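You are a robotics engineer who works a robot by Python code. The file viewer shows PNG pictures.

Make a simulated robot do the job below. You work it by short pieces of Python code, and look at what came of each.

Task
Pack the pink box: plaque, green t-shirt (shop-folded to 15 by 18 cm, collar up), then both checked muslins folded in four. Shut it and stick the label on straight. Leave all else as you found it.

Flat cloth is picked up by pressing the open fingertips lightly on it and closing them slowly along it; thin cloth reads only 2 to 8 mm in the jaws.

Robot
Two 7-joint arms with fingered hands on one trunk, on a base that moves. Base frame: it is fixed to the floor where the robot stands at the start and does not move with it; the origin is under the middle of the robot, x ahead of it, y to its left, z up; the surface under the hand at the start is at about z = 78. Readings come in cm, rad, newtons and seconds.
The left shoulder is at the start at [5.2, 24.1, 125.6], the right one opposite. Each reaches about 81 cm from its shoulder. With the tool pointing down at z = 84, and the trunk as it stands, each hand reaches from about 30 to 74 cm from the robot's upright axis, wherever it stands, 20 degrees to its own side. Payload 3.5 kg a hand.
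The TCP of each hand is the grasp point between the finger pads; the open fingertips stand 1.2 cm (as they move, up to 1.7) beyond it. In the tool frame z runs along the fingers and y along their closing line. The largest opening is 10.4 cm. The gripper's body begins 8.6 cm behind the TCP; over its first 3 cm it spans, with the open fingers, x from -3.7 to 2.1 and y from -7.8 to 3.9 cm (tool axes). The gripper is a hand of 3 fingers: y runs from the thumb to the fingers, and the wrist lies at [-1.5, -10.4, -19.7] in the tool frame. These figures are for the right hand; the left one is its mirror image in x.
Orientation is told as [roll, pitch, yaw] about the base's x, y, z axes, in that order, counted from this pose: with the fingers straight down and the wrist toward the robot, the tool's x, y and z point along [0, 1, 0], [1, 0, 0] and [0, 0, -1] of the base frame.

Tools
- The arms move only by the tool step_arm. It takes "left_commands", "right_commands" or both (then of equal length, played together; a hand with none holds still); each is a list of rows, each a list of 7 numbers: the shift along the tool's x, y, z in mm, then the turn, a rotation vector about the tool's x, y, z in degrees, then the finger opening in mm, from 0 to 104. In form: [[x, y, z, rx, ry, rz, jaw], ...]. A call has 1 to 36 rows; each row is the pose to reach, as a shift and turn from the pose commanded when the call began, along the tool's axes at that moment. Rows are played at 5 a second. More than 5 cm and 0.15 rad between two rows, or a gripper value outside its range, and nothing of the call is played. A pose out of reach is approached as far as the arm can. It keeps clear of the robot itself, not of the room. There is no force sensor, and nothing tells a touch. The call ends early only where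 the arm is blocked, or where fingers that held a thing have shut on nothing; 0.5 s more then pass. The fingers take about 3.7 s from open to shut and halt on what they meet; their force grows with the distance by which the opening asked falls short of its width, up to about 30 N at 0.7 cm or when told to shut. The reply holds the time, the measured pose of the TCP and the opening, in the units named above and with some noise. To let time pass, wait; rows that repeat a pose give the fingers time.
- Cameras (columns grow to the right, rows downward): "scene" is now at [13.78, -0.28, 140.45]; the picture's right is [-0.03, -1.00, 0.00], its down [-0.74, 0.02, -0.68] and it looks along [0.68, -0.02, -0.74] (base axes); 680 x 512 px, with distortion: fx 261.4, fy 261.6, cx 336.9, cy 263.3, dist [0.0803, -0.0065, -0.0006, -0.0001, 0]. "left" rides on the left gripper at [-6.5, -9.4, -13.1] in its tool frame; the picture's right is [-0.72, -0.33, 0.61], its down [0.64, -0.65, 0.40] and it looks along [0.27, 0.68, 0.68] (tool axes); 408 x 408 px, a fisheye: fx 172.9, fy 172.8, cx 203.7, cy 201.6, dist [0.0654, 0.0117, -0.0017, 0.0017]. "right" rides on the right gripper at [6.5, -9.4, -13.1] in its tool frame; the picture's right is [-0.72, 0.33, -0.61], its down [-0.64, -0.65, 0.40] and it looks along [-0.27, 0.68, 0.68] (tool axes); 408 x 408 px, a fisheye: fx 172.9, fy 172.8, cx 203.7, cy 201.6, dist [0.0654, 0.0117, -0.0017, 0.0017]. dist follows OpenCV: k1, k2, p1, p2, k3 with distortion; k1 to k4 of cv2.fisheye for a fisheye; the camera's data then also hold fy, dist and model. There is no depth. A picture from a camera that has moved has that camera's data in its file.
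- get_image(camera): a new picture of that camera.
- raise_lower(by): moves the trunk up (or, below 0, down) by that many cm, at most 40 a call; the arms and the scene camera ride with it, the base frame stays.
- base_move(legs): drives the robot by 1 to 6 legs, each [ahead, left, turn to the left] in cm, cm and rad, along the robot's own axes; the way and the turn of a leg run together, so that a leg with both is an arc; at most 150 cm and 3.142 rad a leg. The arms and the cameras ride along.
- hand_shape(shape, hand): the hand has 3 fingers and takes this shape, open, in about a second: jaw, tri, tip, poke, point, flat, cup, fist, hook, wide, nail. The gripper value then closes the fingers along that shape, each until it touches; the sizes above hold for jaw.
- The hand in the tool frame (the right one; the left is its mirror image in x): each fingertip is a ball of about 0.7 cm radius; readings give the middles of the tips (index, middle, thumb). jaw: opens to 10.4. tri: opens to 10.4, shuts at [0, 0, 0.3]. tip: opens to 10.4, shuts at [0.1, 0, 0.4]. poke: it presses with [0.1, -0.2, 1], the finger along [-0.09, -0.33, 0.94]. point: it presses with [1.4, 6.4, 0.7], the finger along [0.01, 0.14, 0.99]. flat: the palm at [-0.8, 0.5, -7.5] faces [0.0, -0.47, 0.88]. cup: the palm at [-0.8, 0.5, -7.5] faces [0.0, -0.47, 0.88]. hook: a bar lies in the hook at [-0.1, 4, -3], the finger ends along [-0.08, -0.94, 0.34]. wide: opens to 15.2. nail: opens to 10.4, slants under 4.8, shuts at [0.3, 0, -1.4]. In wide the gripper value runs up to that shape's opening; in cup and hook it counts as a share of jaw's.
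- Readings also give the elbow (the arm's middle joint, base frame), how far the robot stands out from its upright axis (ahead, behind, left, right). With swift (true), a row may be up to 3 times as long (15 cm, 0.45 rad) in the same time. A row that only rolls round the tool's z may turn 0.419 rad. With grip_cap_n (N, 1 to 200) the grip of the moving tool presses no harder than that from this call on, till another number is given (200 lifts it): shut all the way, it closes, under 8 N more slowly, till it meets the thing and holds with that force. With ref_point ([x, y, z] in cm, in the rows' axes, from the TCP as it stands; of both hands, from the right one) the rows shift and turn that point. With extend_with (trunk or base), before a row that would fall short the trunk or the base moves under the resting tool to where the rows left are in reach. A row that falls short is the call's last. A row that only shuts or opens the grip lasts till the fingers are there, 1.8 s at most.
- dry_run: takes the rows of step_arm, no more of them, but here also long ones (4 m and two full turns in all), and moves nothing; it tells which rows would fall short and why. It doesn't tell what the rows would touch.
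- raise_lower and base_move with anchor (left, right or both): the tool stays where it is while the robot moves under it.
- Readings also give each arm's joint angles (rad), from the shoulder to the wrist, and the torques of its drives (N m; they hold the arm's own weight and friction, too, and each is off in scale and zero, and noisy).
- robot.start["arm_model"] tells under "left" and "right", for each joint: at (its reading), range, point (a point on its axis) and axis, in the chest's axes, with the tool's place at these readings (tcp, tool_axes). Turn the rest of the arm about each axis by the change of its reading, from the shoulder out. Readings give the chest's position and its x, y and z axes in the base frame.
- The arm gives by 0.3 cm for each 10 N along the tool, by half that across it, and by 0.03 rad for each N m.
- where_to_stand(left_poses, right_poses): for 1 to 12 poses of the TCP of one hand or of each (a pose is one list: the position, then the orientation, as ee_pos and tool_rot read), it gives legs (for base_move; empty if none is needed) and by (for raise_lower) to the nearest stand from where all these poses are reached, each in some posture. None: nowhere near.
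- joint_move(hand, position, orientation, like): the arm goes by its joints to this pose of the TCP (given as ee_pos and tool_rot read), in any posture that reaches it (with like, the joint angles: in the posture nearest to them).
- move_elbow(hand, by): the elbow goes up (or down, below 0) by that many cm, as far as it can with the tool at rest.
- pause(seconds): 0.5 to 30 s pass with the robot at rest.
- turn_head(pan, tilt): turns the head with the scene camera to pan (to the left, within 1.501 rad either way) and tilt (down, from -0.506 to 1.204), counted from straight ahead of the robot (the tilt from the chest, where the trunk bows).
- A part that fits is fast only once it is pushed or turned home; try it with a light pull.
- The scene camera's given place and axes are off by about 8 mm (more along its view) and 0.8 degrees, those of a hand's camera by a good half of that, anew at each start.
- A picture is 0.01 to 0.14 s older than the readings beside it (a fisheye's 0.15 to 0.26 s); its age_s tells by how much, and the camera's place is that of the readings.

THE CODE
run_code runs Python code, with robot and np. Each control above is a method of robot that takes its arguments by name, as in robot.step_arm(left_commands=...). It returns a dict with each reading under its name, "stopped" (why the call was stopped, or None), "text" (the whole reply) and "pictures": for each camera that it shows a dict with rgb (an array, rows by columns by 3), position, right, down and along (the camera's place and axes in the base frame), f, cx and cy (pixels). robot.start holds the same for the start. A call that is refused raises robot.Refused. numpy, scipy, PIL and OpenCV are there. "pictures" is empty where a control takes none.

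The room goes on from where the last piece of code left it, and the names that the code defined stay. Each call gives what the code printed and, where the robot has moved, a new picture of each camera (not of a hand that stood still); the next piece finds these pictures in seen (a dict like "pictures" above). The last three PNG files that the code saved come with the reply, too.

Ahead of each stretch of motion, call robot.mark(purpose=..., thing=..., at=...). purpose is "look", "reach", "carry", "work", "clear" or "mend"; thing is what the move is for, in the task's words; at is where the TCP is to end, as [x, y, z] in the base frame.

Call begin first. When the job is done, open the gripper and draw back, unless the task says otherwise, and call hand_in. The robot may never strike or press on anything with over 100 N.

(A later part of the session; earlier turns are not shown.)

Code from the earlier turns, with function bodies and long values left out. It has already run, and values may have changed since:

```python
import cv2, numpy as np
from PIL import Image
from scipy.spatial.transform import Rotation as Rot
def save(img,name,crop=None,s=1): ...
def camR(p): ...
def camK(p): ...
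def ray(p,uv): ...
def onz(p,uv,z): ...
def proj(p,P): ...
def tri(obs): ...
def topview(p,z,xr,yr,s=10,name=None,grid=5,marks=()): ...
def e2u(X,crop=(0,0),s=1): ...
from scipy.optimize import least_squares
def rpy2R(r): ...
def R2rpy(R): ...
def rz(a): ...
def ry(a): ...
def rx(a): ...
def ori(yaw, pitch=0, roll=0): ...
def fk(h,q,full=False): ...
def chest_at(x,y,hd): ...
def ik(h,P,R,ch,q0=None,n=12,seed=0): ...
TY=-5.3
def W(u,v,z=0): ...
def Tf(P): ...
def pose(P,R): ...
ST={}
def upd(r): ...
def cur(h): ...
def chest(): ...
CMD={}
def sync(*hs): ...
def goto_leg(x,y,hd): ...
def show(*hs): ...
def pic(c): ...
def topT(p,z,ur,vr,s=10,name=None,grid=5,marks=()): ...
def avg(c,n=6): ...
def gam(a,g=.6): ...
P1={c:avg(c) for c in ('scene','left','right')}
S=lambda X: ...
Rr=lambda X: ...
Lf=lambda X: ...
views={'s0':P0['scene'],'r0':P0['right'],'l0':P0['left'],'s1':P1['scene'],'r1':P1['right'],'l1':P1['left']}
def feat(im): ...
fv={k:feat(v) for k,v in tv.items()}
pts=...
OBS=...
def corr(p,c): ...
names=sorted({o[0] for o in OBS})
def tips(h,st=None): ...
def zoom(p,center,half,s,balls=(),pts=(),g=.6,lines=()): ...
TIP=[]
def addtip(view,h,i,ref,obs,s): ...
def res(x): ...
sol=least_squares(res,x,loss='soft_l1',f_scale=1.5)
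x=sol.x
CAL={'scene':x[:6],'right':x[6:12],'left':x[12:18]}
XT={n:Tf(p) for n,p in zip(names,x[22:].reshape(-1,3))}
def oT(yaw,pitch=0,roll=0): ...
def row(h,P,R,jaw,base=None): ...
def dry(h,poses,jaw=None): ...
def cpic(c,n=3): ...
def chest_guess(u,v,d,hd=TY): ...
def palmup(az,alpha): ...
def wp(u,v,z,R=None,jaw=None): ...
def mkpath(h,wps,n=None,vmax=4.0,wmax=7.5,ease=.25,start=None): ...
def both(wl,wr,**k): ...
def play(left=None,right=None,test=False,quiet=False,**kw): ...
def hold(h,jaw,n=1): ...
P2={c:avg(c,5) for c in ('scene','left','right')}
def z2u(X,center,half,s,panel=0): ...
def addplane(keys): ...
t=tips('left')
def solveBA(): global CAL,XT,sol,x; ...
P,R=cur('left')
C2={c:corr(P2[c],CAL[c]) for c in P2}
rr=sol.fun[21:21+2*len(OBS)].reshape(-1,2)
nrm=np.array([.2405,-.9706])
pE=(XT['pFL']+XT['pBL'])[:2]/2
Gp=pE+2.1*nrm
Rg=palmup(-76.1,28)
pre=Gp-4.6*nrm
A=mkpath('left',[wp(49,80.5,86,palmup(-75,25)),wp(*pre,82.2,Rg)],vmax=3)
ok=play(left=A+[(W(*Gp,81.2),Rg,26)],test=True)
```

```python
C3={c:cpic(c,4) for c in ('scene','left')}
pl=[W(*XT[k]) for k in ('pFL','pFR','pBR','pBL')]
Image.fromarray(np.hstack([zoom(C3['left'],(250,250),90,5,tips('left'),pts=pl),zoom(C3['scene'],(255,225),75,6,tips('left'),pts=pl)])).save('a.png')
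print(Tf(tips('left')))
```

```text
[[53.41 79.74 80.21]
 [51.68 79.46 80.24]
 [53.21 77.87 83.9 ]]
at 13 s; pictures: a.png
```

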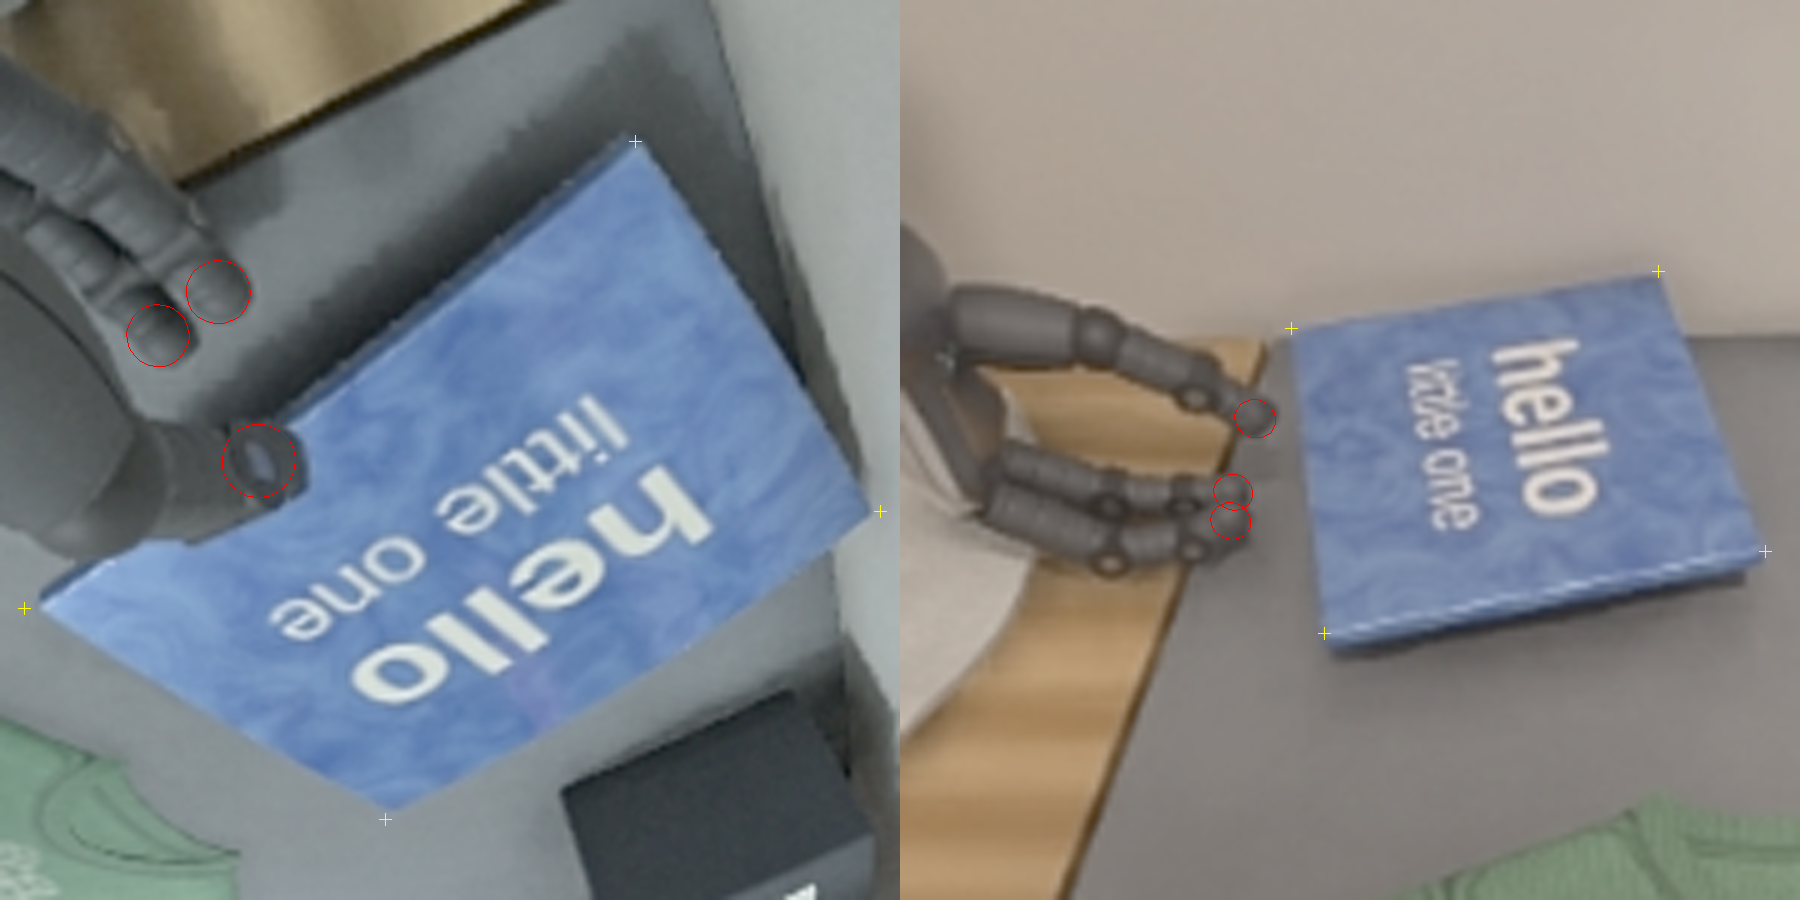

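```python
P3={c:avg(c,4) for c in ('scene','left','right')}
views.update(s3=P3['scene'],l3=P3['left'],r3=P3['right'])
for k,X in dict(pFL=(41,605),pBL=(637,143),pBR=(873,512),pFR=(390,812),dFLt=None).items():
    if X: OBS.append((k,'l3',z2u(X,(250,250),90,5),.3))
for k,X in dict(pFL=(1328,633),pBL=(1293,329),pBR=(1662,271),pFR=(1768,545)).items(): OBS.append((k,'s3',z2u(X,(255,225),75,6,1),.5))
addplane(['s3','l3','r3'])
solveBA()
for n in ('pFL','pBL','pBR','pFR','print','hemL','hemR','fbl','ftl','w2','y1'): print(n,XT[n],end='; ')
print()
for ks in (('l2','l3'),('l1','l3'),('s3','l3'),('s2','l2')):
    for n in ('pFL','pBL','pFR','pBR'):
        o=[(corr(views[v],CAL[{'s':'scene','l':'left','r':'right'}[v[0]]]),uv) for m,v,uv,s in OBS if m==n and v in ks]
        X,r_=tri(o); print(ks,n,Tf(X),np.round(r_,2))
```

```text
s3 [('print', 0.7, 1.2), ('collar', 0.6, 0.7), ('slR', 2.1, 1.0), ('slR2', 1.7, 1.6), ('slL', -1.0, 1.0), ('slL2', -0.6, 2.2), ('shL', 0.2, 0.4), ('shR', 1.6, 0.9)]
l3 [('collar', -13.6, -4.6), ('shR', -16.9, -3.1)]
r3 [('collar', -6.7, 2.2), ('slR', -7.6, 2.3), ('slR2', -6.5, 1.2), ('slL2', -7.0, 1.8), ('shL', -7.4, 3.7), ('shR', -9.8, 0.9)]
[-1.15 -0.09  1.36 -0.08  0.46  0.01] [ 0.25  0.13  0.4  -0.19  0.12  0.04] [ 0.21  0.01 -0.43  0.1   0.32 -0.28] [ 0.   -0.29  0.08 78.16] 1.141845305737458 [ 0.52  1.1   0.38  1.27  3.22  1.55  1.72  1.02  2.06  0.32 -2.51  2.7  -1.08  1.52 -1.58  0.23 -2.3  -2.19 -1.9  -2.03 -1.17 -1.27 -0.46  1.07  0.03  1.01
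 -0.79  1.82 -2.09  1.52  0.37  0.54]
pFL [44.61 74.35 81.16]; pBL [62.73 78.93 81.31]; pBR [66.69 63.61 81.2 ]; pFR [48.39 58.98 81.13]; print [25.94 58.43 78.18]; hemL [ 4.44 71.55 78.09]; hemR [ 4.26 45.7  78.1 ]; fbl [30.   34.5  78.12]; ftl [30.19 34.53 88.26]; w2 [ 5.07 24.35 77.81]; y1 [ 5.04 19.95 77.82]; 
('l2', 'l3') pFL [44.54 74.05 80.88] [0.01 0.01]
('l2', 'l3') pBL [62.69 78.99 81.42] [0.01 0.01]
('l2', 'l3') pFR [48.33 58.68 81.09] [0.14 0.14]
('l2', 'l3') pBR [66.43 64.16 81.65] [0.11 0.11]
('l1', 'l3') pFL [44.76 74.54 81.16] [0.23 0.23]
('l1', 'l3') pBL [62.66 79.04 81.39] [0.07 0.07]
('l1', 'l3') pFR [48.41 59.06 81.12] [0.02 0.02]
('l1', 'l3') pBR [66.5  64.   81.42] [0. 0.]
('s3', 'l3') pFL [44.72 74.32 81.13] [0.07 0.07]
('s3', 'l3') pBL [62.74 78.89 81.24] [0.01 0.01]
('s3', 'l3') pFR [48.48 58.96 81.2 ] [0.13 0.13]
('s3', 'l3') pBR [66.74 63.48 81.17] [0.1 0.1]
('s2', 'l2') pFL [44.47 74.45 81.36] [0.03 0.03]
('s2', 'l2') pBL [62.76 78.95 81.28] [0.06 0.06]
('s2', 'l2') pFR [48.22 59.09 81.5 ] [0. 0.]
('s2', 'l2') pBR [66.89 63.57 81.25] [0.12 0.12]
at 13 s; pictures: none, as the robot has not moved
```

```python
A=mkpath('left',[wp(*(Gp-3.4*nrm),81.48),wp(*(Gp-2*nrm),81.43),wp(*Gp,81.43)],n=7)
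r=play(left=A)
r=play(left=[(W(*Gp,81.3),Rg,17),(W(*Gp,81.1),Rg,8),(W(*Gp,81.0),Rg,0),(W(*Gp,81.0),Rg,0)],grip_cap_n=22)
print(ST['left_fingertips'],Tf(tips('left')),ST['left_joint torques'])
```

```text
t 15.0 stopped None base [24.82, 42.25, -0.099] chest [33.85, 41.32, 107.89]
left T [54.08 74.72 81.49] err [0.01 0.06 0.06] rpyT [ -0.2  61.9 103.8] gap 2.57 q [1.4, 0.267, -0.513, 0.702, 0.99, -1.583, 1.962] elb [22. 88. 97.]
t 16.3 stopped None base [24.82, 42.25, -0.099] chest [33.87, 41.33, 107.89]
left T [54.05 74.64 81.09] err [-0.02 -0.03  0.09] rpyT [ -0.2  62.1 103.8] gap 1.27 q [1.391, 0.267, -0.511, 0.702, 0.99, -1.576, 1.958] elb [22. 88. 97.]
[[-0.78, 1.04, 0.34], [1.14, 1.11, 0.28], [-0.13, -0.8, 0.07]] [[54.76 75.01 80.01]
 [52.88 74.63 79.98]
 [54.28 74.25 81.76]] [15.15, 0.68, 2.45, 3.38, 0.18, 0.18, -0.13]
at 16 s; pictures: scene, left
```

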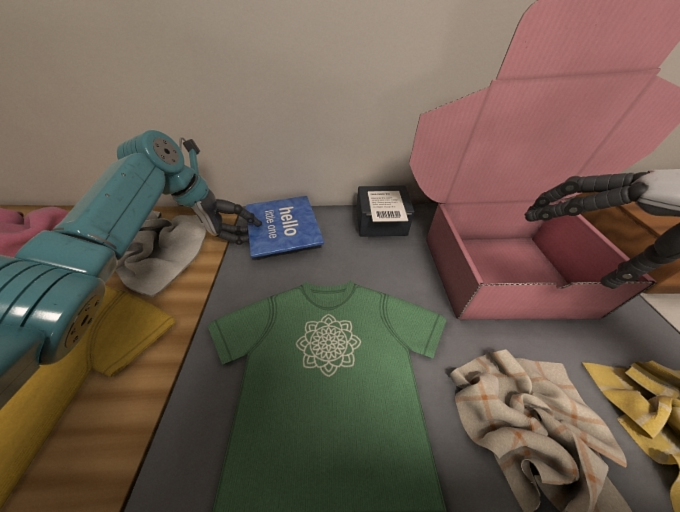

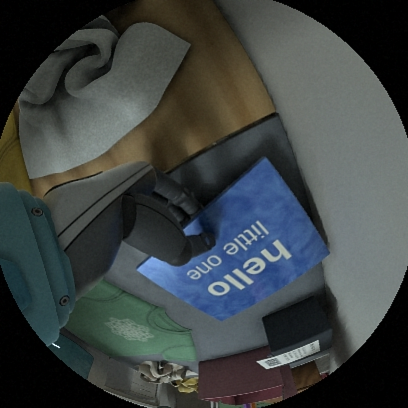

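```python
robot.mark(purpose='carry',thing='plaque',at=list(W(40.3,26,80.5)))
A=mkpath('left',[wp(Gp[0]-.2,Gp[1],84,palmup(-76.1,17)),wp(Gp[0]-1,Gp[1],88,palmup(-76.1,10))],vmax=1.2,wmax=3.5)
if play(left=A,test=True): r=play(left=A)
print(ST['left_fingertips'],ST['left_joint torques'])
```

```text
9 rows: every row is in reach
t 18.4 stopped None base [24.82, 42.25, -0.099] chest [33.9, 41.33, 107.89]
left T [53.08 74.72 87.98] err [ 0.02  0.06 -0.02] rpyT [  1.1  80.  105. ] gap 0.79 q [1.306, 0.344, -0.311, 0.894, 1.187, -1.634, 1.976] elb [20. 91. 95.]
[[-0.4, 0.68, 0.27], [1.1, 0.92, 0.19], [0.01, -1.04, 0.18]] [17.72, 1.18, 3.46, 4.64, 1.09, 0.46, -0.14]
at 18 s; pictures: scene, left
```

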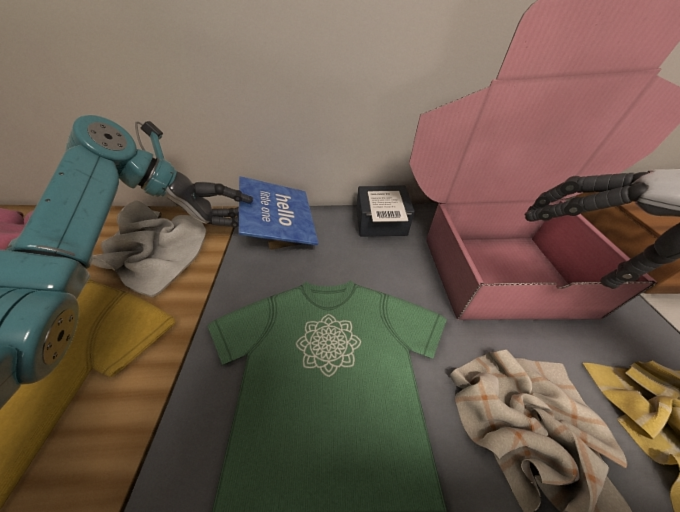

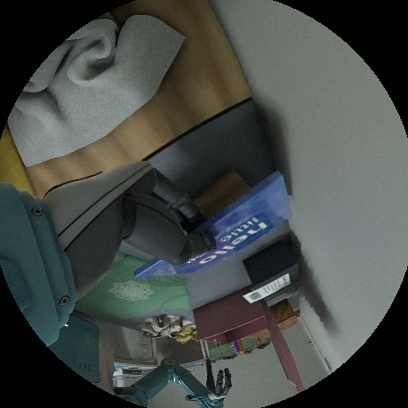

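```python
C4={c:cpic(c,4) for c in ('scene','left')}
Image.fromarray(np.hstack([zoom(C4['left'],(215,225),90,5,tips('left')),zoom(C4['scene'],(265,215),75,6,tips('left'))])).save('a.png')
```

```text
at 18 s; pictures: a.png
```

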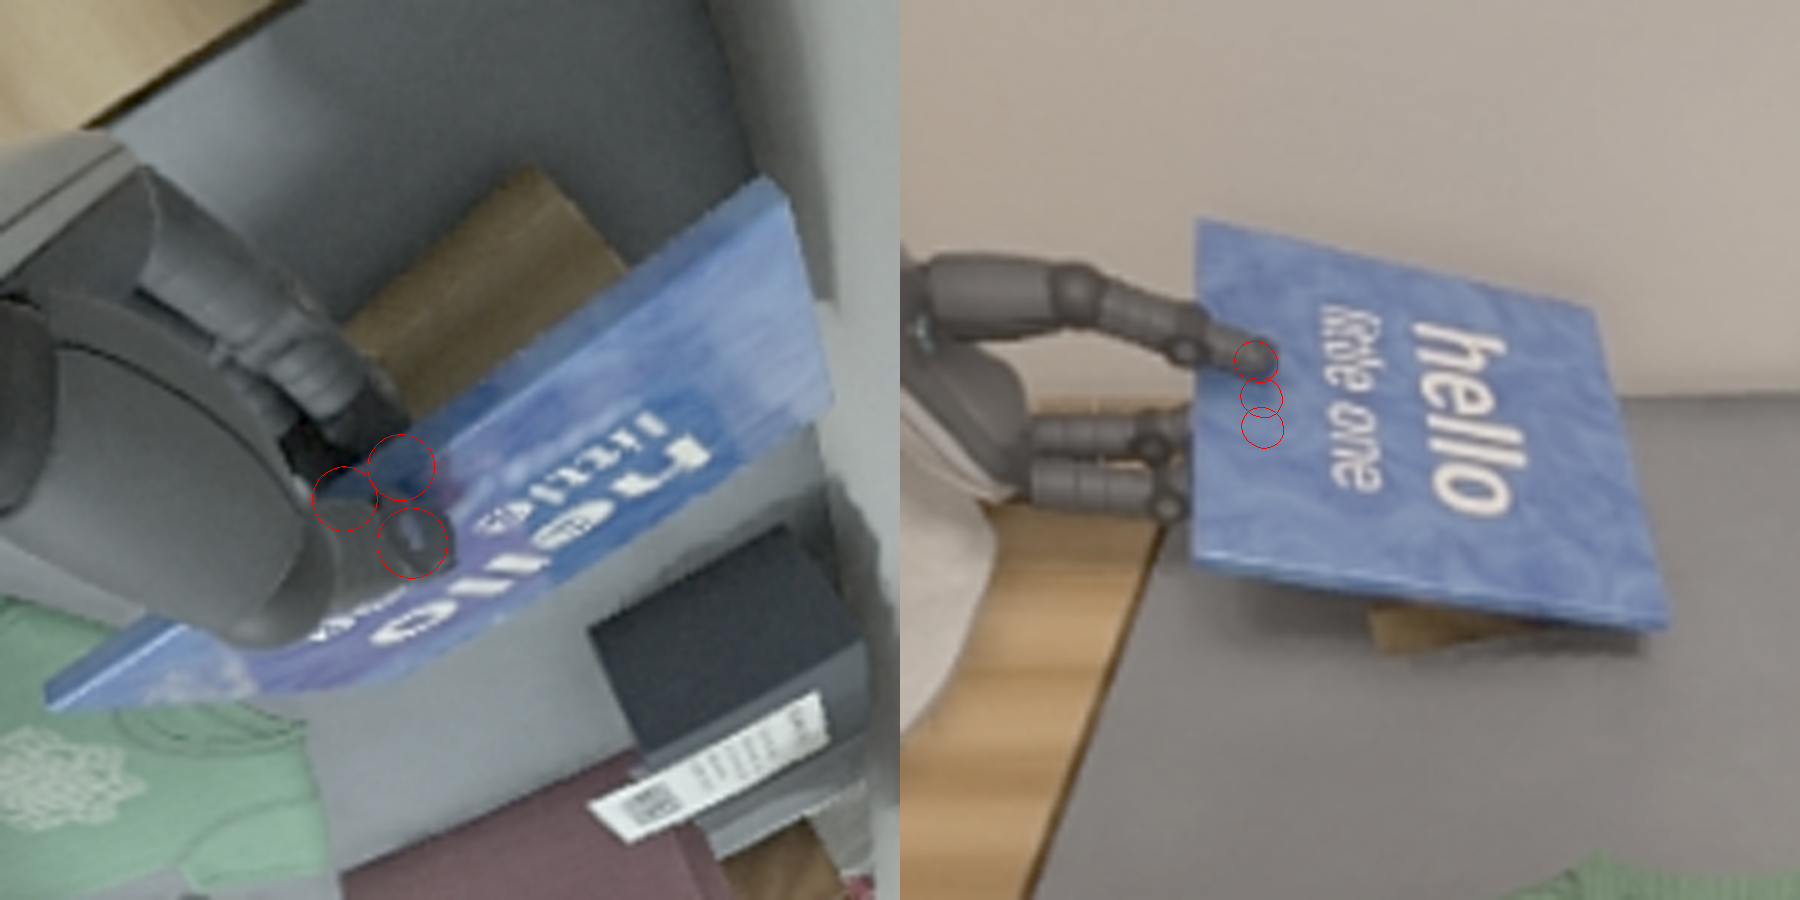

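```python
PL={'FL':(-9.4,7.95,0),'BL':(9.4,7.95,0),'BR':(9.4,-7.95,0),'FR':(-9.4,-7.95,0)}
def fitplaque(obs,x0):
    def f(x):
        R=Rot.from_rotvec(x[3:]).as_matrix()
        return np.concatenate([proj(p,W(*(x[:3]+R@np.array(PL[k]))))-uv for k,p,uv in obs])
    s=least_squares(f,x0); R=Rot.from_rotvec(s.x[3:]).as_matrix(); print('res',s.fun.round(1))
    cs={k:s.x[:3]+R@np.array(v) for k,v in PL.items()}
    print('centre',s.x[:3],'rpy',Rot.from_matrix(R).as_euler('xyz',degrees=True),cs)
    print('tips in plaque frame',(Tf(tips('left'))-s.x[:3])@R)
    return s.x[:3],R
o=[(k,C4['left'],z2u(X,(215,225),90,5)) for k,X in dict(FL=(46,711),BL=(787,198),BR=(836,402)).items()]+[(k,C4['scene'],z2u(X,(265,215),75,6,1)) for k,X in dict(FL=(1193,550),BL=(1198,218),BR=(1594,304),FR=(1673,614)).items()]
pc,pR=fitplaque(o,[55,69,85,.5,0,.2])
```

```text
res [-0.2 -0.2  0.1 -0.3 -0.2  0.6  0.8 -0.3 -0.5 -0.5 -0.2  0.6  0.2  0. ]
centre [54.2  69.04 86.18] rpy [22.14 -2.49 10.74] {'FL': array([43.48, 74.5 , 88.77]), 'BL': array([61.93, 78.  , 89.59]), 'BR': array([64.93, 63.58, 83.6 ]), 'FR': array([46.48, 60.08, 82.78])}
tips in plaque frame [[ 0.41  5.65 -1.15]
 [-1.1   5.63 -1.31]
 [ 0.1   6.09  0.53]]
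at 18 s; pictures: none, as the robot has not moved
```

```python
Rc=palmup(-86.8,14)
A=mkpath('left',[wp(48,73,94,palmup(-81,11)),wp(38.3,62,100,Rc)],vmax=2.6,wmax=4)
if play(left=A,test=True):
    r=play(left=A)
    if not r['stopped']:
        b=W(-17,31); r=upd(robot.base_move(legs=[goto_leg(b[0],b[1],np.radians(TY))])); sync(); show()
```

```text
13 rows: every row is in reach
t 21.5 stopped None base [24.82, 42.25, -0.099] chest [33.88, 41.33, 107.91]
left T [ 38.32  61.99 100.  ] err [ 0.02 -0.01  0.  ] rpyT [-0.5 76.2 92.8] gap 0.72 q [1.363, 0.457, -0.606, 1.696, 1.524, -1.717, 2.667] elb [20. 93. 97.]
t 23.7 stopped None base [22.96, 15.71, -0.093] chest [31.71, 14.79, 107.91]
left T [ 38.59  35.59 100.05] err [0. 0. 0.] rpyT [-0.5 76.2 93.1] gap 0.76 q [1.363, 0.457, -0.604, 1.696, 1.524, -1.717, 2.667] elb [20. 67. 97.]
right T [29.39  0.35 96.98] err [0. 0. 0.] rpyT [  0.  -25.1  45.1] gap 10.37 q [0.274, 1.026, 0.485, 2.213, 1.686, -1.232, -0.288] elb [ -3. -20.  93.]
at 24 s; pictures: scene, right, left
```

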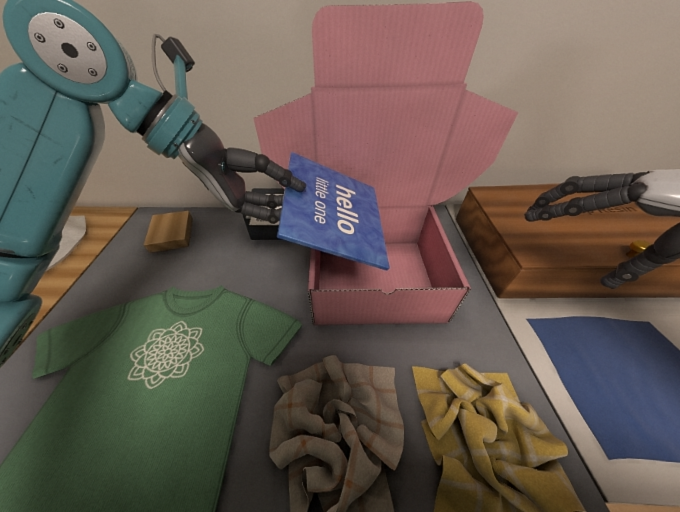

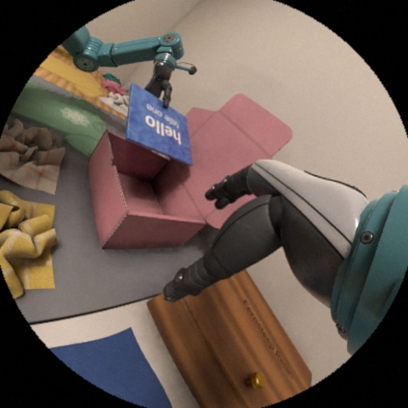

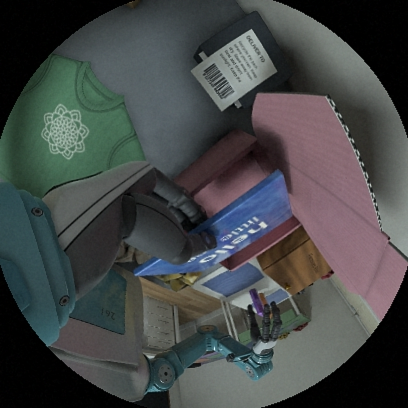

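```python
P5={c:avg(c,4) for c in ('scene','left','right')}; C5={c:corr(P5[c],CAL[c]) for c in P5}
bx=[W(*XT[k]) for k in ('ftl','ftr','hl','hr','fbl','fbr')]
Image.fromarray(zoom(C5['scene'],(375,235),105,6,pts=bx)).save('a.png')
Image.fromarray(zoom(C5['right'],(150,165),90,7,pts=bx)).save('b.png')
Image.fromarray(zoom(C5['left'],(215,205),90,7,pts=bx)).save('c.png')
```

```text
at 24 s; pictures: a.png, b.png, c.png
```

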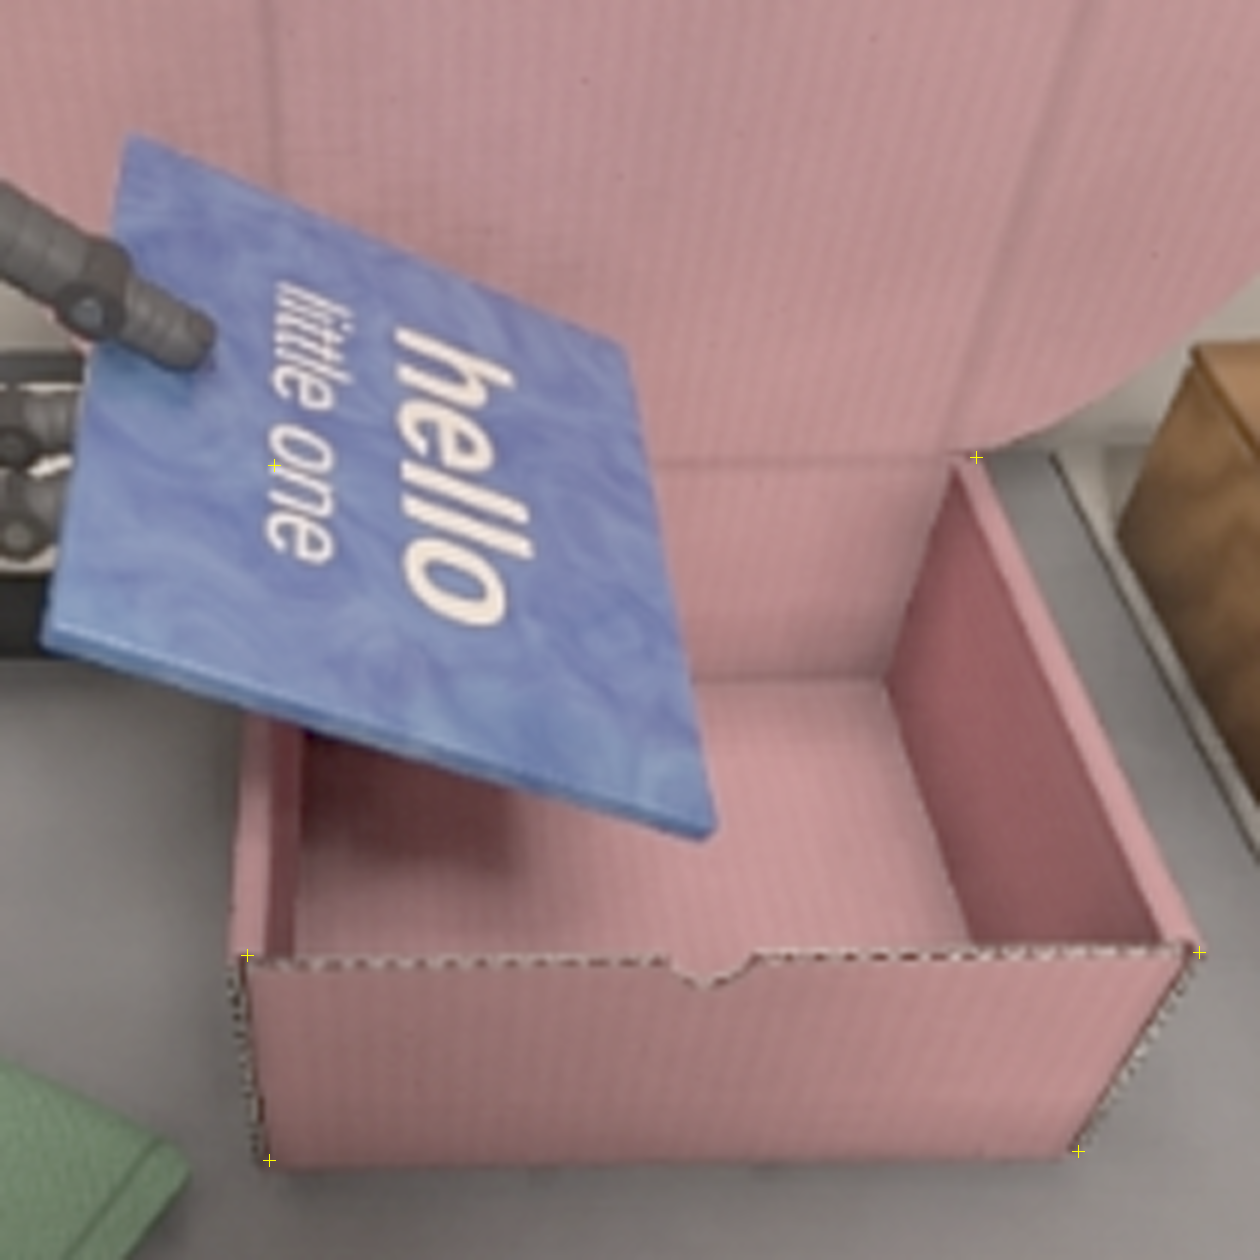

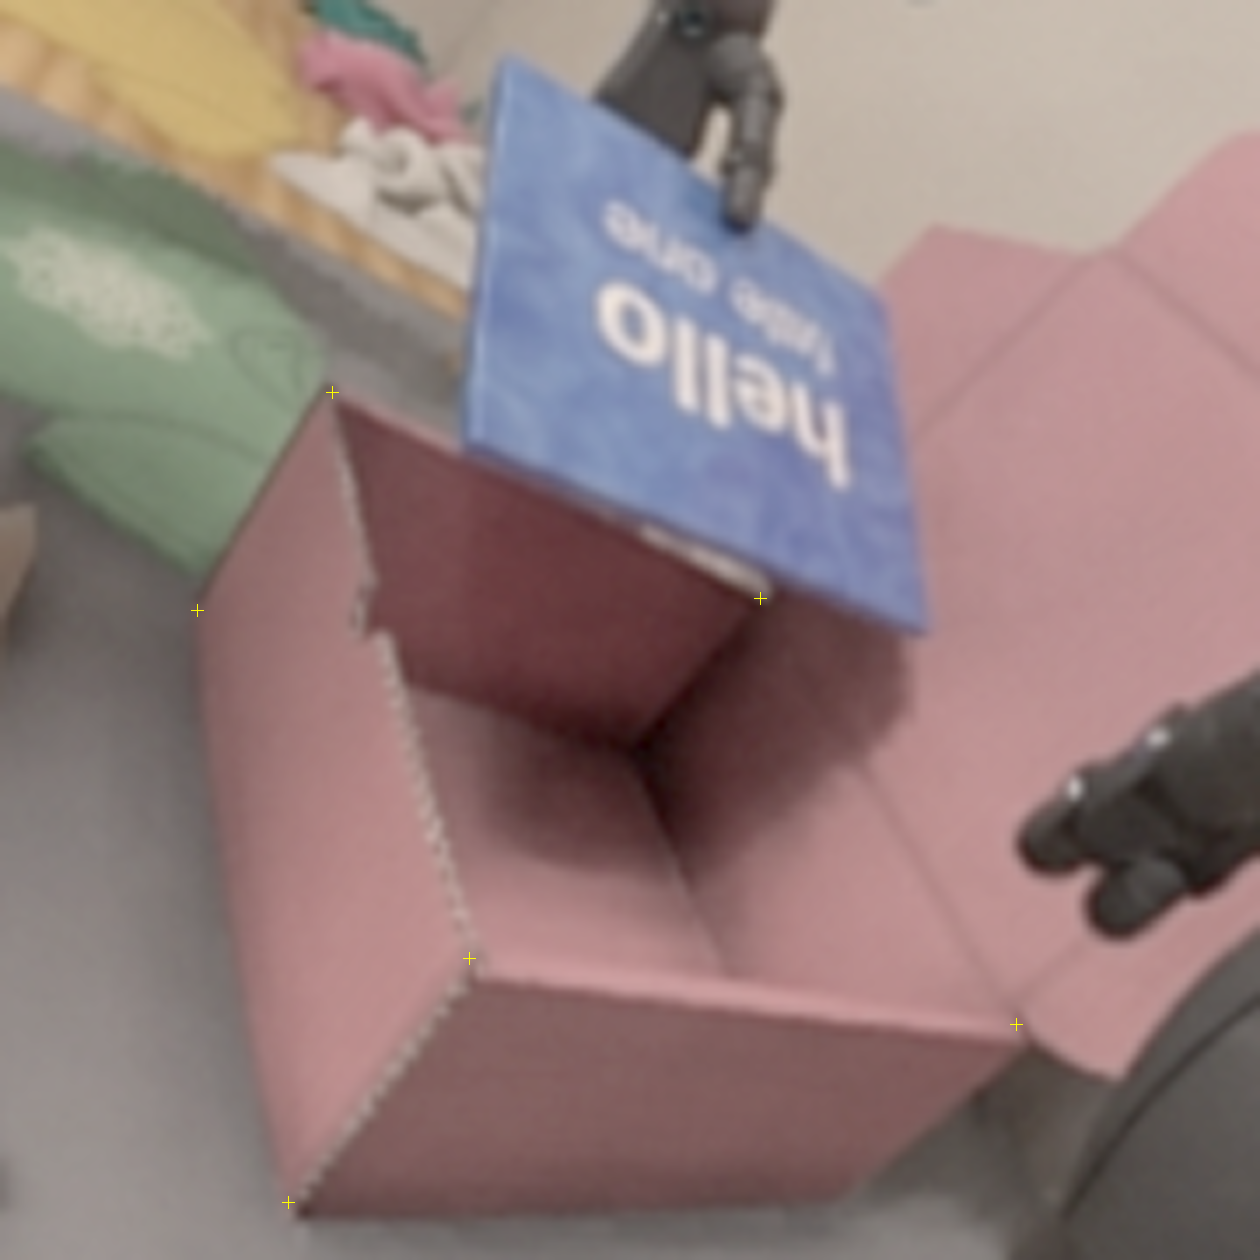

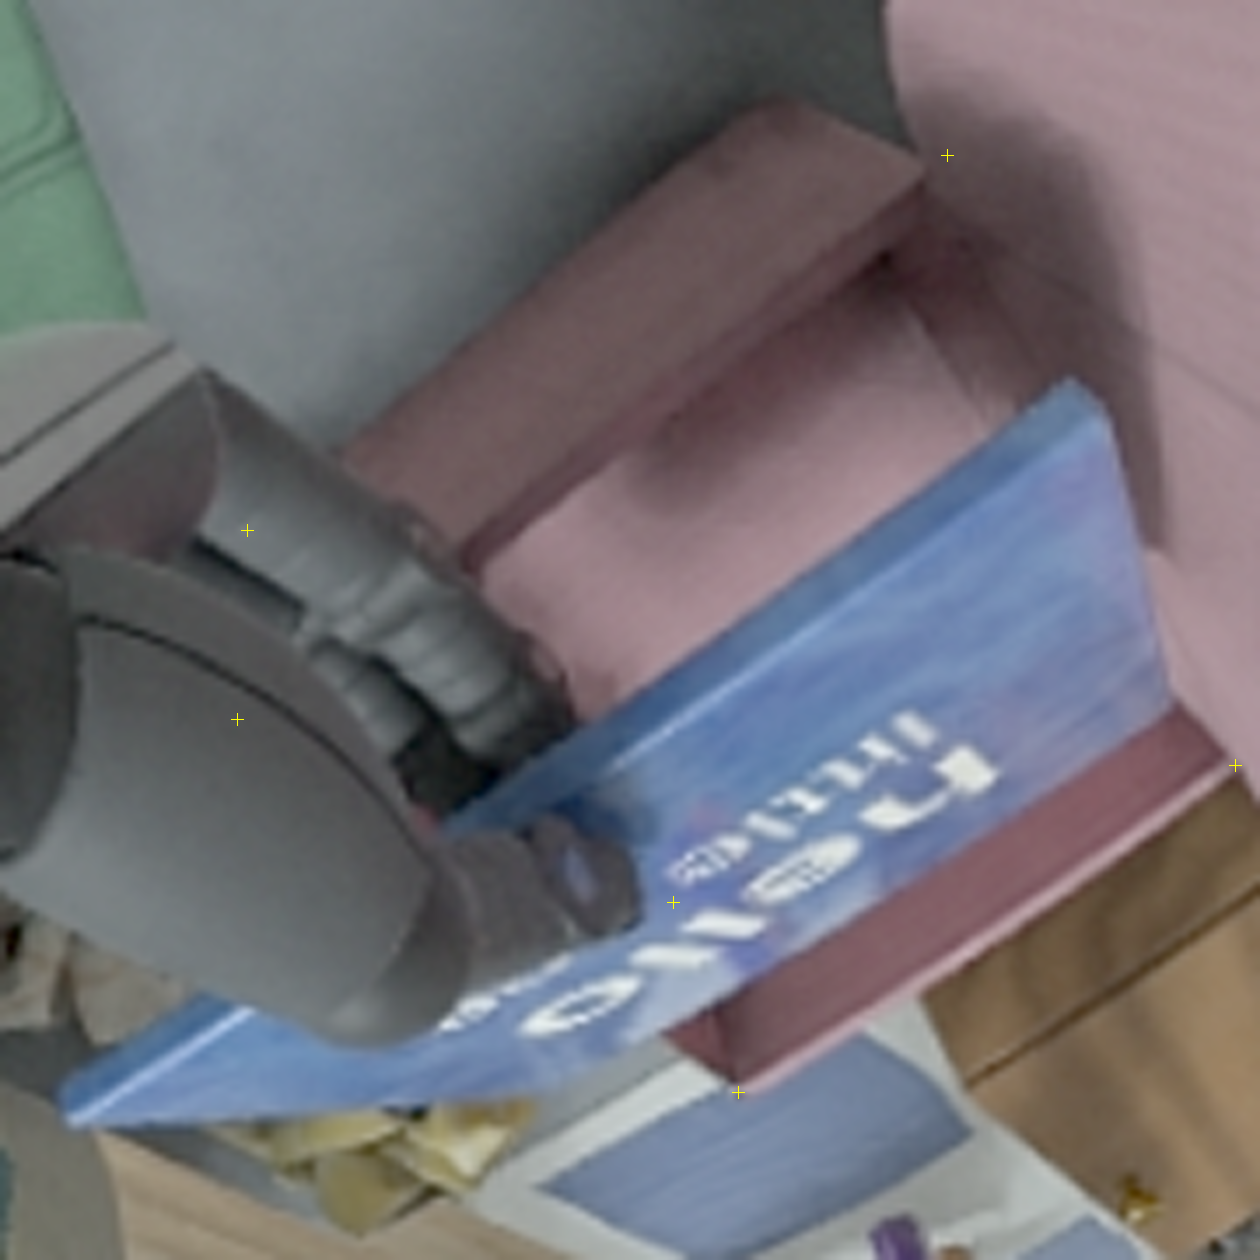

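```python
def boxpt(b,k):
    # b: centre u,v, yaw, depth, width, top z, side wall thickness ; k: (f/b, l/r, t/b, inner?)
    su=-1 if k[0]=='f' else 1; sv=1 if k[1]=='l' else -1; inner=k.endswith('i')
    z=b[5] if k[2]=='t' else (78.25 if inner else 78.0)
    return np.r_[b[:2],0]+rz(b[2])@np.array([su*b[3]/2,sv*(b[4]/2-(b[6] if inner else 0)),z])
ob=[(k,C5['scene'],z2u(X,(375,235),105,6)) for k,X in dict(flt=(228,958),flti=(266,960),frt=(1196,943),frti=(1158,947),brt=(978,456),brti=(951,457),brbi=(885,679),flb=(256,1166),frb=(1075,1155)).items()]
ob+=[(k,C5['right'],z2u(X,(150,165),90,7)) for k,X in dict(flt=(328,394),frt=(472,978),brt=(1023,1042),frb=(296,1216),brb=(846,1195),blbi=(636,752),flb=(198,602)).items()]
ob+=[(k,C5['left'],z2u(X,(215,205),90,7)) for k,X in dict(blt=(926,168),blb=(783,93),frt=(742,1097),brt=(1237,772)).items()]
s=least_squares(lambda b:np.concatenate([proj(p,W(*boxpt(b,k)))-uv for k,p,uv in ob]),[40.3,22.2,-1,21,24.4,88.3,1]); BOX=s.x; print(BOX,s.fun.round(1))
o=[(k,C5['left'],z2u(X,(215,205),90,7)) for k,X in dict(FL=(70,1128),BL=(1108,408),BR=(1174,702)).items()]+[(k,C5['scene'],z2u(X,(375,235),105,6)) for k,X in dict(FL=(44,618),BL=(127,129),BR=(626,345),FR=(720,826)).items()]+[(k,C5['right'],z2u(X,(150,165),90,7)) for k,X in dict(FL=(508,55),BL=(884,288),BR=(931,630),FR=(470,440)).items()]
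pc,pR=fitplaque(o,[39,30,98,.5,0,0])
```

```text
[40.46 22.15 -1.05 21.21 25.01 88.31  0.99] [ 1.  -0.1  1.  -0.5  1.2  0.9  0.9  0.2  0.7  0.9  0.4  0.8 -0.1 -0.8  0.4 -1.  -0.  -0.4  0.2 -1.3  0.6 -1.5 -0.7 -0.2 -0.9 -0.5 -2.5  0.8 -0.9  0.7 -0.
  0.8  0.6 -1.6 -1.3 -1.5  0.3 -1.1  0.1 -1.8]
res [-1.8 -1.7 -0.  -0.  -0.6 -0.3  2.8 -0.2  0.2 -1.3 -0.3 -0.3  0.2 -0.5  0.  -1.3 -0.   1.2 -0.8 -0.2 -0.2 -1.1]
centre [38.79 30.13 97.75] rpy [26.42 -3.44 -0.13] {'FL': array([ 29.21,  37.28, 100.72]), 'BL': array([ 47.98,  37.23, 101.85]), 'BR': array([48.37, 22.99, 94.79]), 'FR': array([29.6 , 23.04, 93.66])}
tips in plaque frame [[ 0.47  5.55 -1.13]
 [-1.2   5.3  -1.15]
 [ 0.09  5.98  0.6 ]]
at 24 s; pictures: none, as the robot has not moved
```

```python
RT=rz(TY)
P,R=CMD['left']; relp=R.T@(W(*pc)-P); relR=R.T@RT@pR     # plaque in the tool frame
def hand_for(theta,edge_v,edge_z,du=0):
    Rp=rz(BOX[2])@rx(theta); e=np.r_[BOX[:2],0]+rz(BOX[2])@np.array([du,edge_v-BOX[1],edge_z])
    c=e-Rp@np.array([0,-7.95,-.6]); Rh=RT@Rp@relR.T
    return W(*c)-Rh@relp,Rh
w=[hand_for(34,17,91)+(None,),hand_for(44,13,84)+(None,),hand_for(47,11.9,79.2)+(None,)]
for p in w: print(Tf(p[0]),np.degrees(R2rpy(RT.T@p[1])))
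A=mkpath('left',w,vmax=2.0,wmax=4)
if play(left=A,test=True): r=play(left=A)
```

```text
[40.5  28.36 98.95] [  7.56  68.24 100.1 ]
[40.4 22.8 93.8] [ 3.89 58.37 96.81]
[40.37 21.18 89.5 ] [ 3.16 55.39 96.2 ]
14 rows: every row is in reach
t 27.0 stopped None base [22.96, 15.67, -0.093] chest [31.7, 14.75, 107.94]
left T [40.33 21.12 89.5 ] err [-0.04 -0.06  0.  ] rpyT [ 3.3 55.6 96.2] gap 0.82 q [1.576, 0.044, -1.101, 1.241, 1.333, -1.62, 2.737] elb [ 24.  54. 101.]
at 27 s; pictures: scene, left
```

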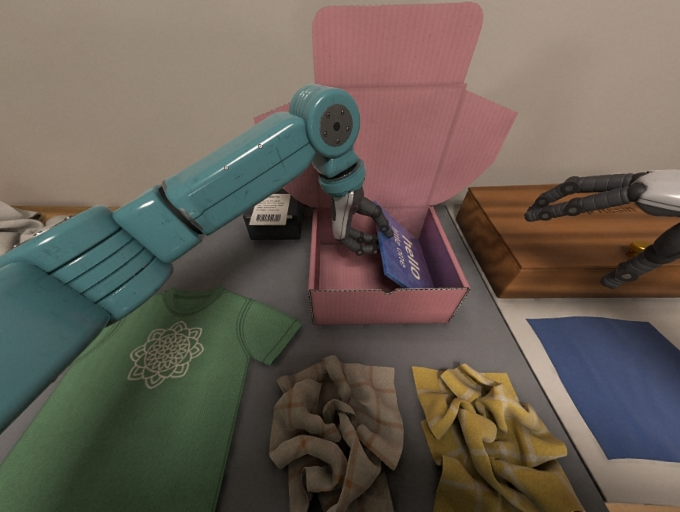

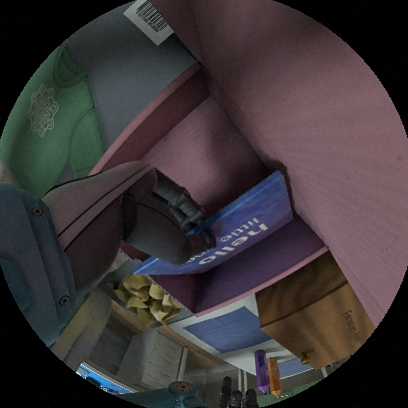

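```python
def finger_prof(g):
    tip=np.array([g/2+.7,.42 if g>2 else .25]); M=np.array([2.9,-7.6]); a=(tip[0]-2.0)/8
    Rm=np.array([[np.cos(a),np.sin(a)],[-np.sin(a),np.cos(a)]])
    D=M+Rm@(np.array([2.9,-1.0])-M); Pp=M+Rm@(np.array([3.7,-3.5])-M)
    return tip,D,Pp,M,np.array([-(g/2+.8),.3])
def tcp_for(vf,zf,al,g):
    t=finger_prof(g)[0]; a=np.radians(al)
    ey=np.array([np.sin(a),-np.cos(a)]); ez=np.array([-np.cos(a),-np.sin(a)])
    return np.array([vf,zf])-t[0]*ey-t[1]*ez,ey,ez
def check2d(vf,zf,al,g,ve=11.8):
    T,ey,ez=tcp_for(vf,zf,al,g); Q=[T+p[0]*ey+p[1]*ez for p in finger_prof(g)]
    S=np.vstack([np.linspace(Q[i],Q[i+1],8) for i in range(3)])
    for th in np.arange(60,-.1,-.25):
        d=np.array([np.cos(np.radians(th)),np.sin(np.radians(th))]); rel=S-[ve,78.25]; t=np.clip(rel@d,0,15.9)
        if np.linalg.norm(rel-np.outer(t,d),axis=1).min()<.65: break
    n=np.array([-d[1],d[0]]); return th,(Q[4]-[ve,78.25])@n-.6-.65,33.65-(Q[3][0]+1.15),33.65-Q[2][0]-.9,T
LD=[(23.5,84.8,45,.7),(24.2,83.8,54,2.6),(25.3,82.4,61,4.4),(26.4,80.8,66,5.5),(27.4,79.6,70,5.8),(28.2,79.25,73,5.8),(29.0,79.25,76,5.8)]
for s_ in LD: print(s_,[np.round(a,2) for a in check2d(*s_)])
print(Tf(tips('left')))
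```

```text
(23.5, 84.8, 45, 0.7) [np.float64(32.0), np.float64(0.24), np.float64(2.14), np.float64(5.12), array([22.93, 85.72])]
(24.2, 83.8, 54, 2.6) [np.float64(26.75), np.float64(1.82), np.float64(2.86), np.float64(4.87), array([22.83, 85.32])]
(25.3, 82.4, 61, 4.4) [np.float64(21.75), np.float64(2.25), np.float64(3.31), np.float64(4.4), array([22.97, 84.17])]
(26.4, 80.8, 66, 5.5) [np.float64(15.0), np.float64(1.93), np.float64(3.34), np.float64(3.78), array([23.42, 82.59])]
(27.4, 79.6, 70, 5.8) [np.float64(8.75), np.float64(1.33), np.float64(3.01), np.float64(3.08), array([24.16, 81.23])]
(28.2, 79.25, 73, 5.8) [np.float64(4.75), np.float64(1.21), np.float64(2.62), np.float64(2.47), array([24.88, 80.7 ])]
(29.0, 79.25, 76, 5.8) [np.float64(0.0), np.float64(1.63), np.float64(2.24), np.float64(1.87), array([25.61, 80.53])]
[[40.8  21.36 88.66]
 [39.14 21.36 88.53]
 [40.35 20.48 90.2 ]]
at 27 s; pictures: none, as the robot has not moved
```

```python
P,R=CMD['left']; p0=Tf(P)
def ldp(s_,u=40.35):
    T=tcp_for(*s_)[0]; return (W(u,T[0],T[1]),palmup(-91,s_[2]),s_[3]*10)
Rm=Rot.from_rotvec(RT@np.radians([9,0,0])).as_matrix()@R
A=mkpath('left',[(W(p0[0],p0[1]-.05,p0[2]-1.05),R,0),(W(40.35,22.9,85.75),Rm,0)],n=6)
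B=mkpath('left',[ldp(s_) for s_ in LD[1:5]],n=14,ease=.15,start=(A[-1][0],A[-1][1],8))
if play(left=A+B,test=True): r=play(left=A+B,grip_cap_n=12)
print(Tf(tips('left')),ST['left_joint torques'])
```

```text
20 rows: every row is in reach
t 31.3 stopped None base [22.95, 15.66, -0.093] chest [31.68, 14.74, 107.96]
left T [40.34 24.08 81.23] err [-0.01 -0.08  0.  ] rpyT [ 0.  20.3 88.9] gap 5.74 q [1.744, -0.284, -1.597, 0.747, 1.367, -1.759, 2.573] elb [ 22.  44. 105.]
[[40.98 27.31 79.58]
 [39.29 27.47 79.57]
 [40.24 20.59 82.21]] [14.34, -0.05, 3.61, 0.23, -0.35, -0.15, 0.04]
at 31 s; pictures: scene, left
```

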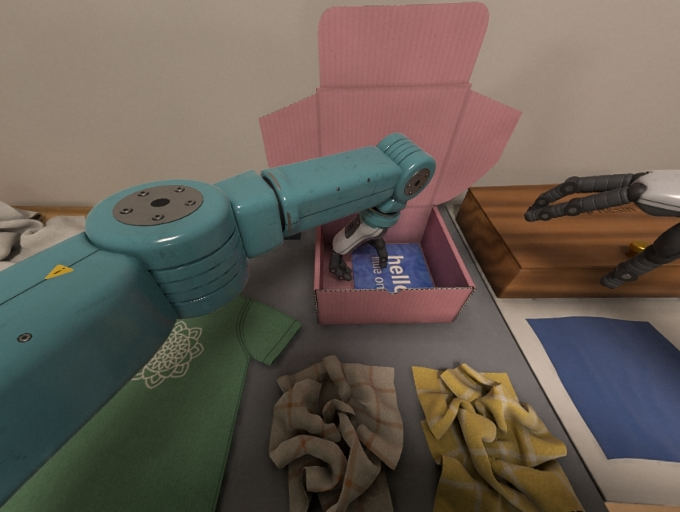

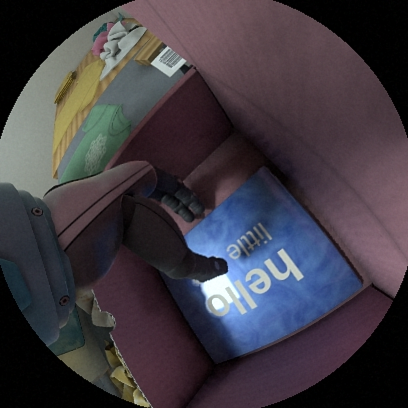

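```python
C6={c:cpic(c,4) for c in ('scene','left')}
Image.fromarray(np.hstack([zoom(C6['left'],(262,265),110,4,tips('left')),zoom(C6['scene'],(395,255),88,5,tips('left'))])).save('a.png')
```

```text
at 31 s; pictures: a.png
```

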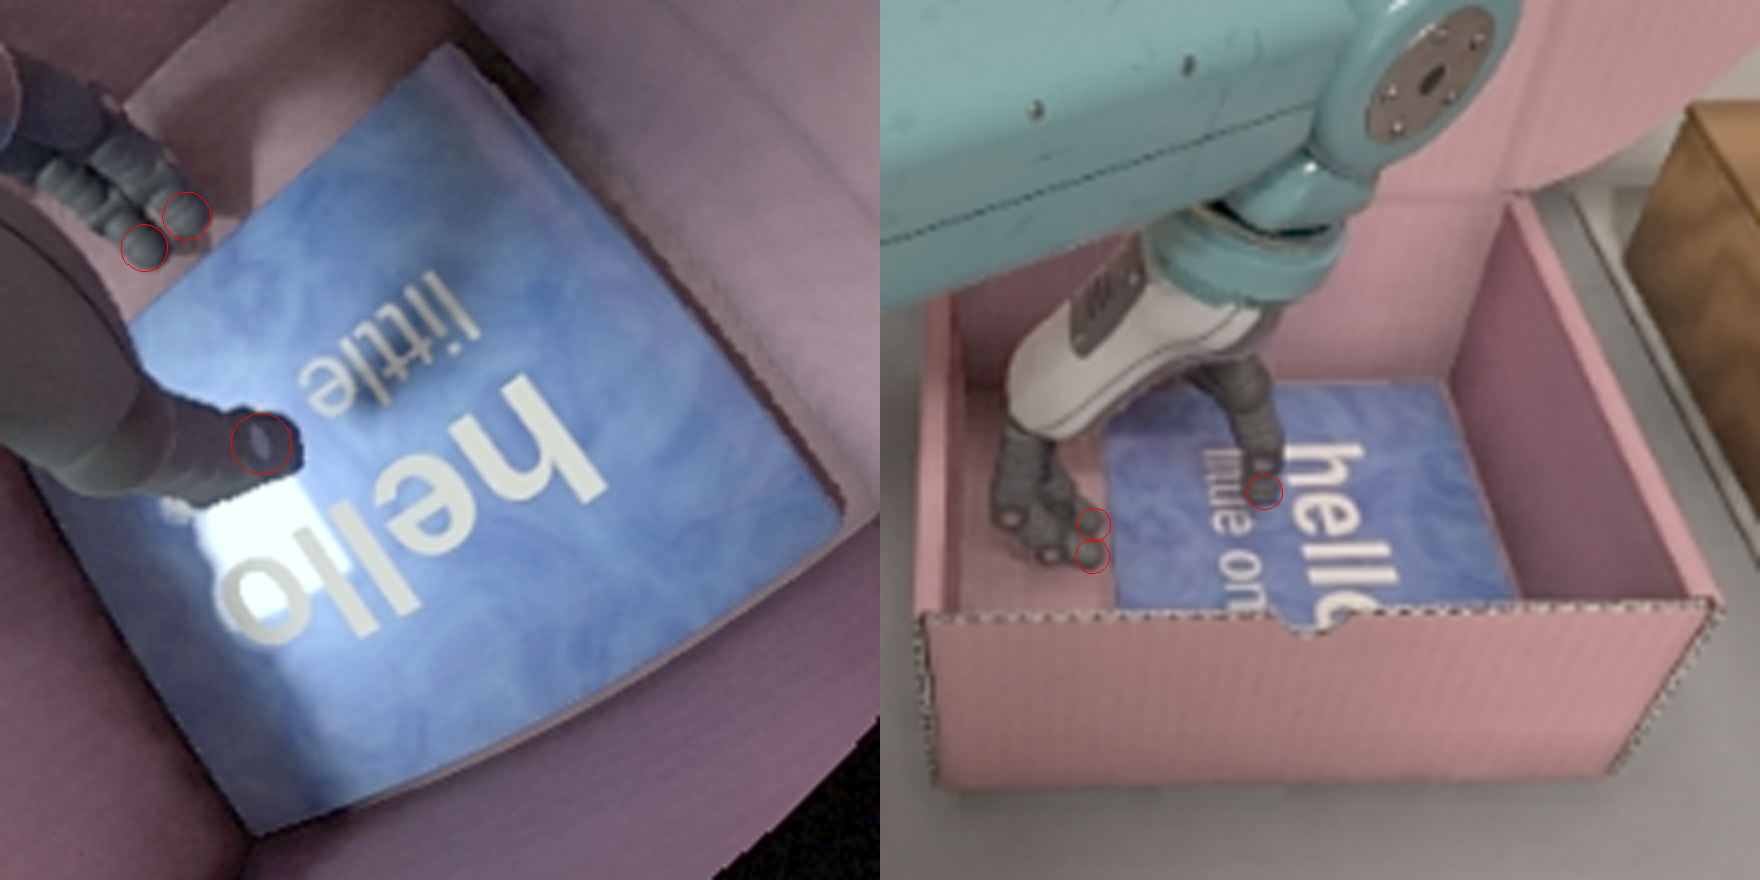

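```python
def chest_guess(u,v,d,hd=TY):
    b=W(u,v); Rb=rz(hd); return b+Rb@np.array([3.2+.329*d,0,125.8-d]), Rb@ry(5.15+.525*d)
S1=corr(P1['scene'],CAL['scene'])
for k,(c,r_) in dict(hemL=(136,418),hemR=(405,419),tipL=(53,150),tipR=(491,151),lowL=(101,224),lowR=(446,227),pitL=(136,210),pitR=(408,212),shL=(162,92),shR=(387,94),nL=(219,59),nR=(324,60)).items():
    uv=proj(P1['scene'],W(45-(r_+.5)/10,85-(c+.5)/10,78.3)); print(k,Tf(onz(S1,uv,78.18))[:2],end='; ')
print()
def trace(h,poses,ch,q0=None):
    q=q0
    for P,R in poses:
        o=ik(h,P,R,ch,q0=q,n=8)[0]; q=o[2]
        pts=fk(h,q,True)[2]; print('  ',h,Tf(P),o[0],q.round(2),'elb',Tf(ch[0]+ch[1]@pts[3]).round(0))
for bu,bv,d in ((-24,52,8),):
    ch=chest_guess(bu,bv,d)
    for h,u,yw in (('left',35.5,-85),('right',6.3,85)):
        trace(h,[(W(u,v,z),oT(yw)) for v,z in ((66,79.2),(70,95),(80,109),(64,95),(48,80))],ch)
```

```text
hemL [ 3.99 71.85]; hemR [ 3.77 45.32]; tipL [30.38 79.85]; tipR [30.19 36.68]; lowL [23.1  75.18]; lowR [22.7  41.17]; pitL [24.46 71.73]; pitR [24.19 44.92]; shL [36.06 69.11]; shR [35.83 46.93]; nL [39.3  63.48]; nR [39.19 53.13]; 
   left [35.5 66.  79.2] 0.0 [ 1.08  0.25 -0.63  0.82  1.25 -1.37 -1.3 ] elb [  9.  82. 101.]
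   left [35.5 70.  95. ] 0.0 [ 1.24  0.39 -0.55  1.09  1.32 -1.68 -1.05] elb [ 10.  86. 106.]
   left [ 35.5  80.  109. ] 0.0 [ 1.58  0.48 -0.49  0.83  1.37 -1.96 -1.15] elb [ 11.  89. 116.]
   left [35.5 64.  95. ] 0.0 [ 1.25  0.29 -0.61  1.11  1.29 -1.62 -0.95] elb [ 11.  83. 106.]
   left [35.5 48.  80. ] 0.0 [ 1.25 -0.18 -0.72  0.42  1.15 -1.16 -1.21] elb [ 11.  69. 106.]
   right [ 6.3 66.  79.2] 0.0 [ 1.01  0.11 -1.53  1.81 -2.39  1.05 -2.96] elb [ 7. 28. 98.]
   right [ 6.3 70.  95. ] 0.0 [ 1.32 -0.08 -1.35  1.87 -2.13  1.31 -2.79] elb [ 11.  33. 106.]
   right [  6.3  80.  109. ] 0.16 [ 2.18 -0.36 -1.57  1.37 -1.31  0.87 -2.84] elb [  8.  41. 129.]
   right [ 6.3 64.  95. ] 0.0 [ 1.94  0.11 -1.83  2.07 -1.91  0.71 -2.46] elb [ 14.  28. 123.]
   right [ 6.3 48.  80. ] 0.0 [ 1.58  0.62 -2.13  2.24 -2.42  0.56 -2.64] elb [  9.  12. 112.]
at 31 s; pictures: none, as the robot has not moved
```

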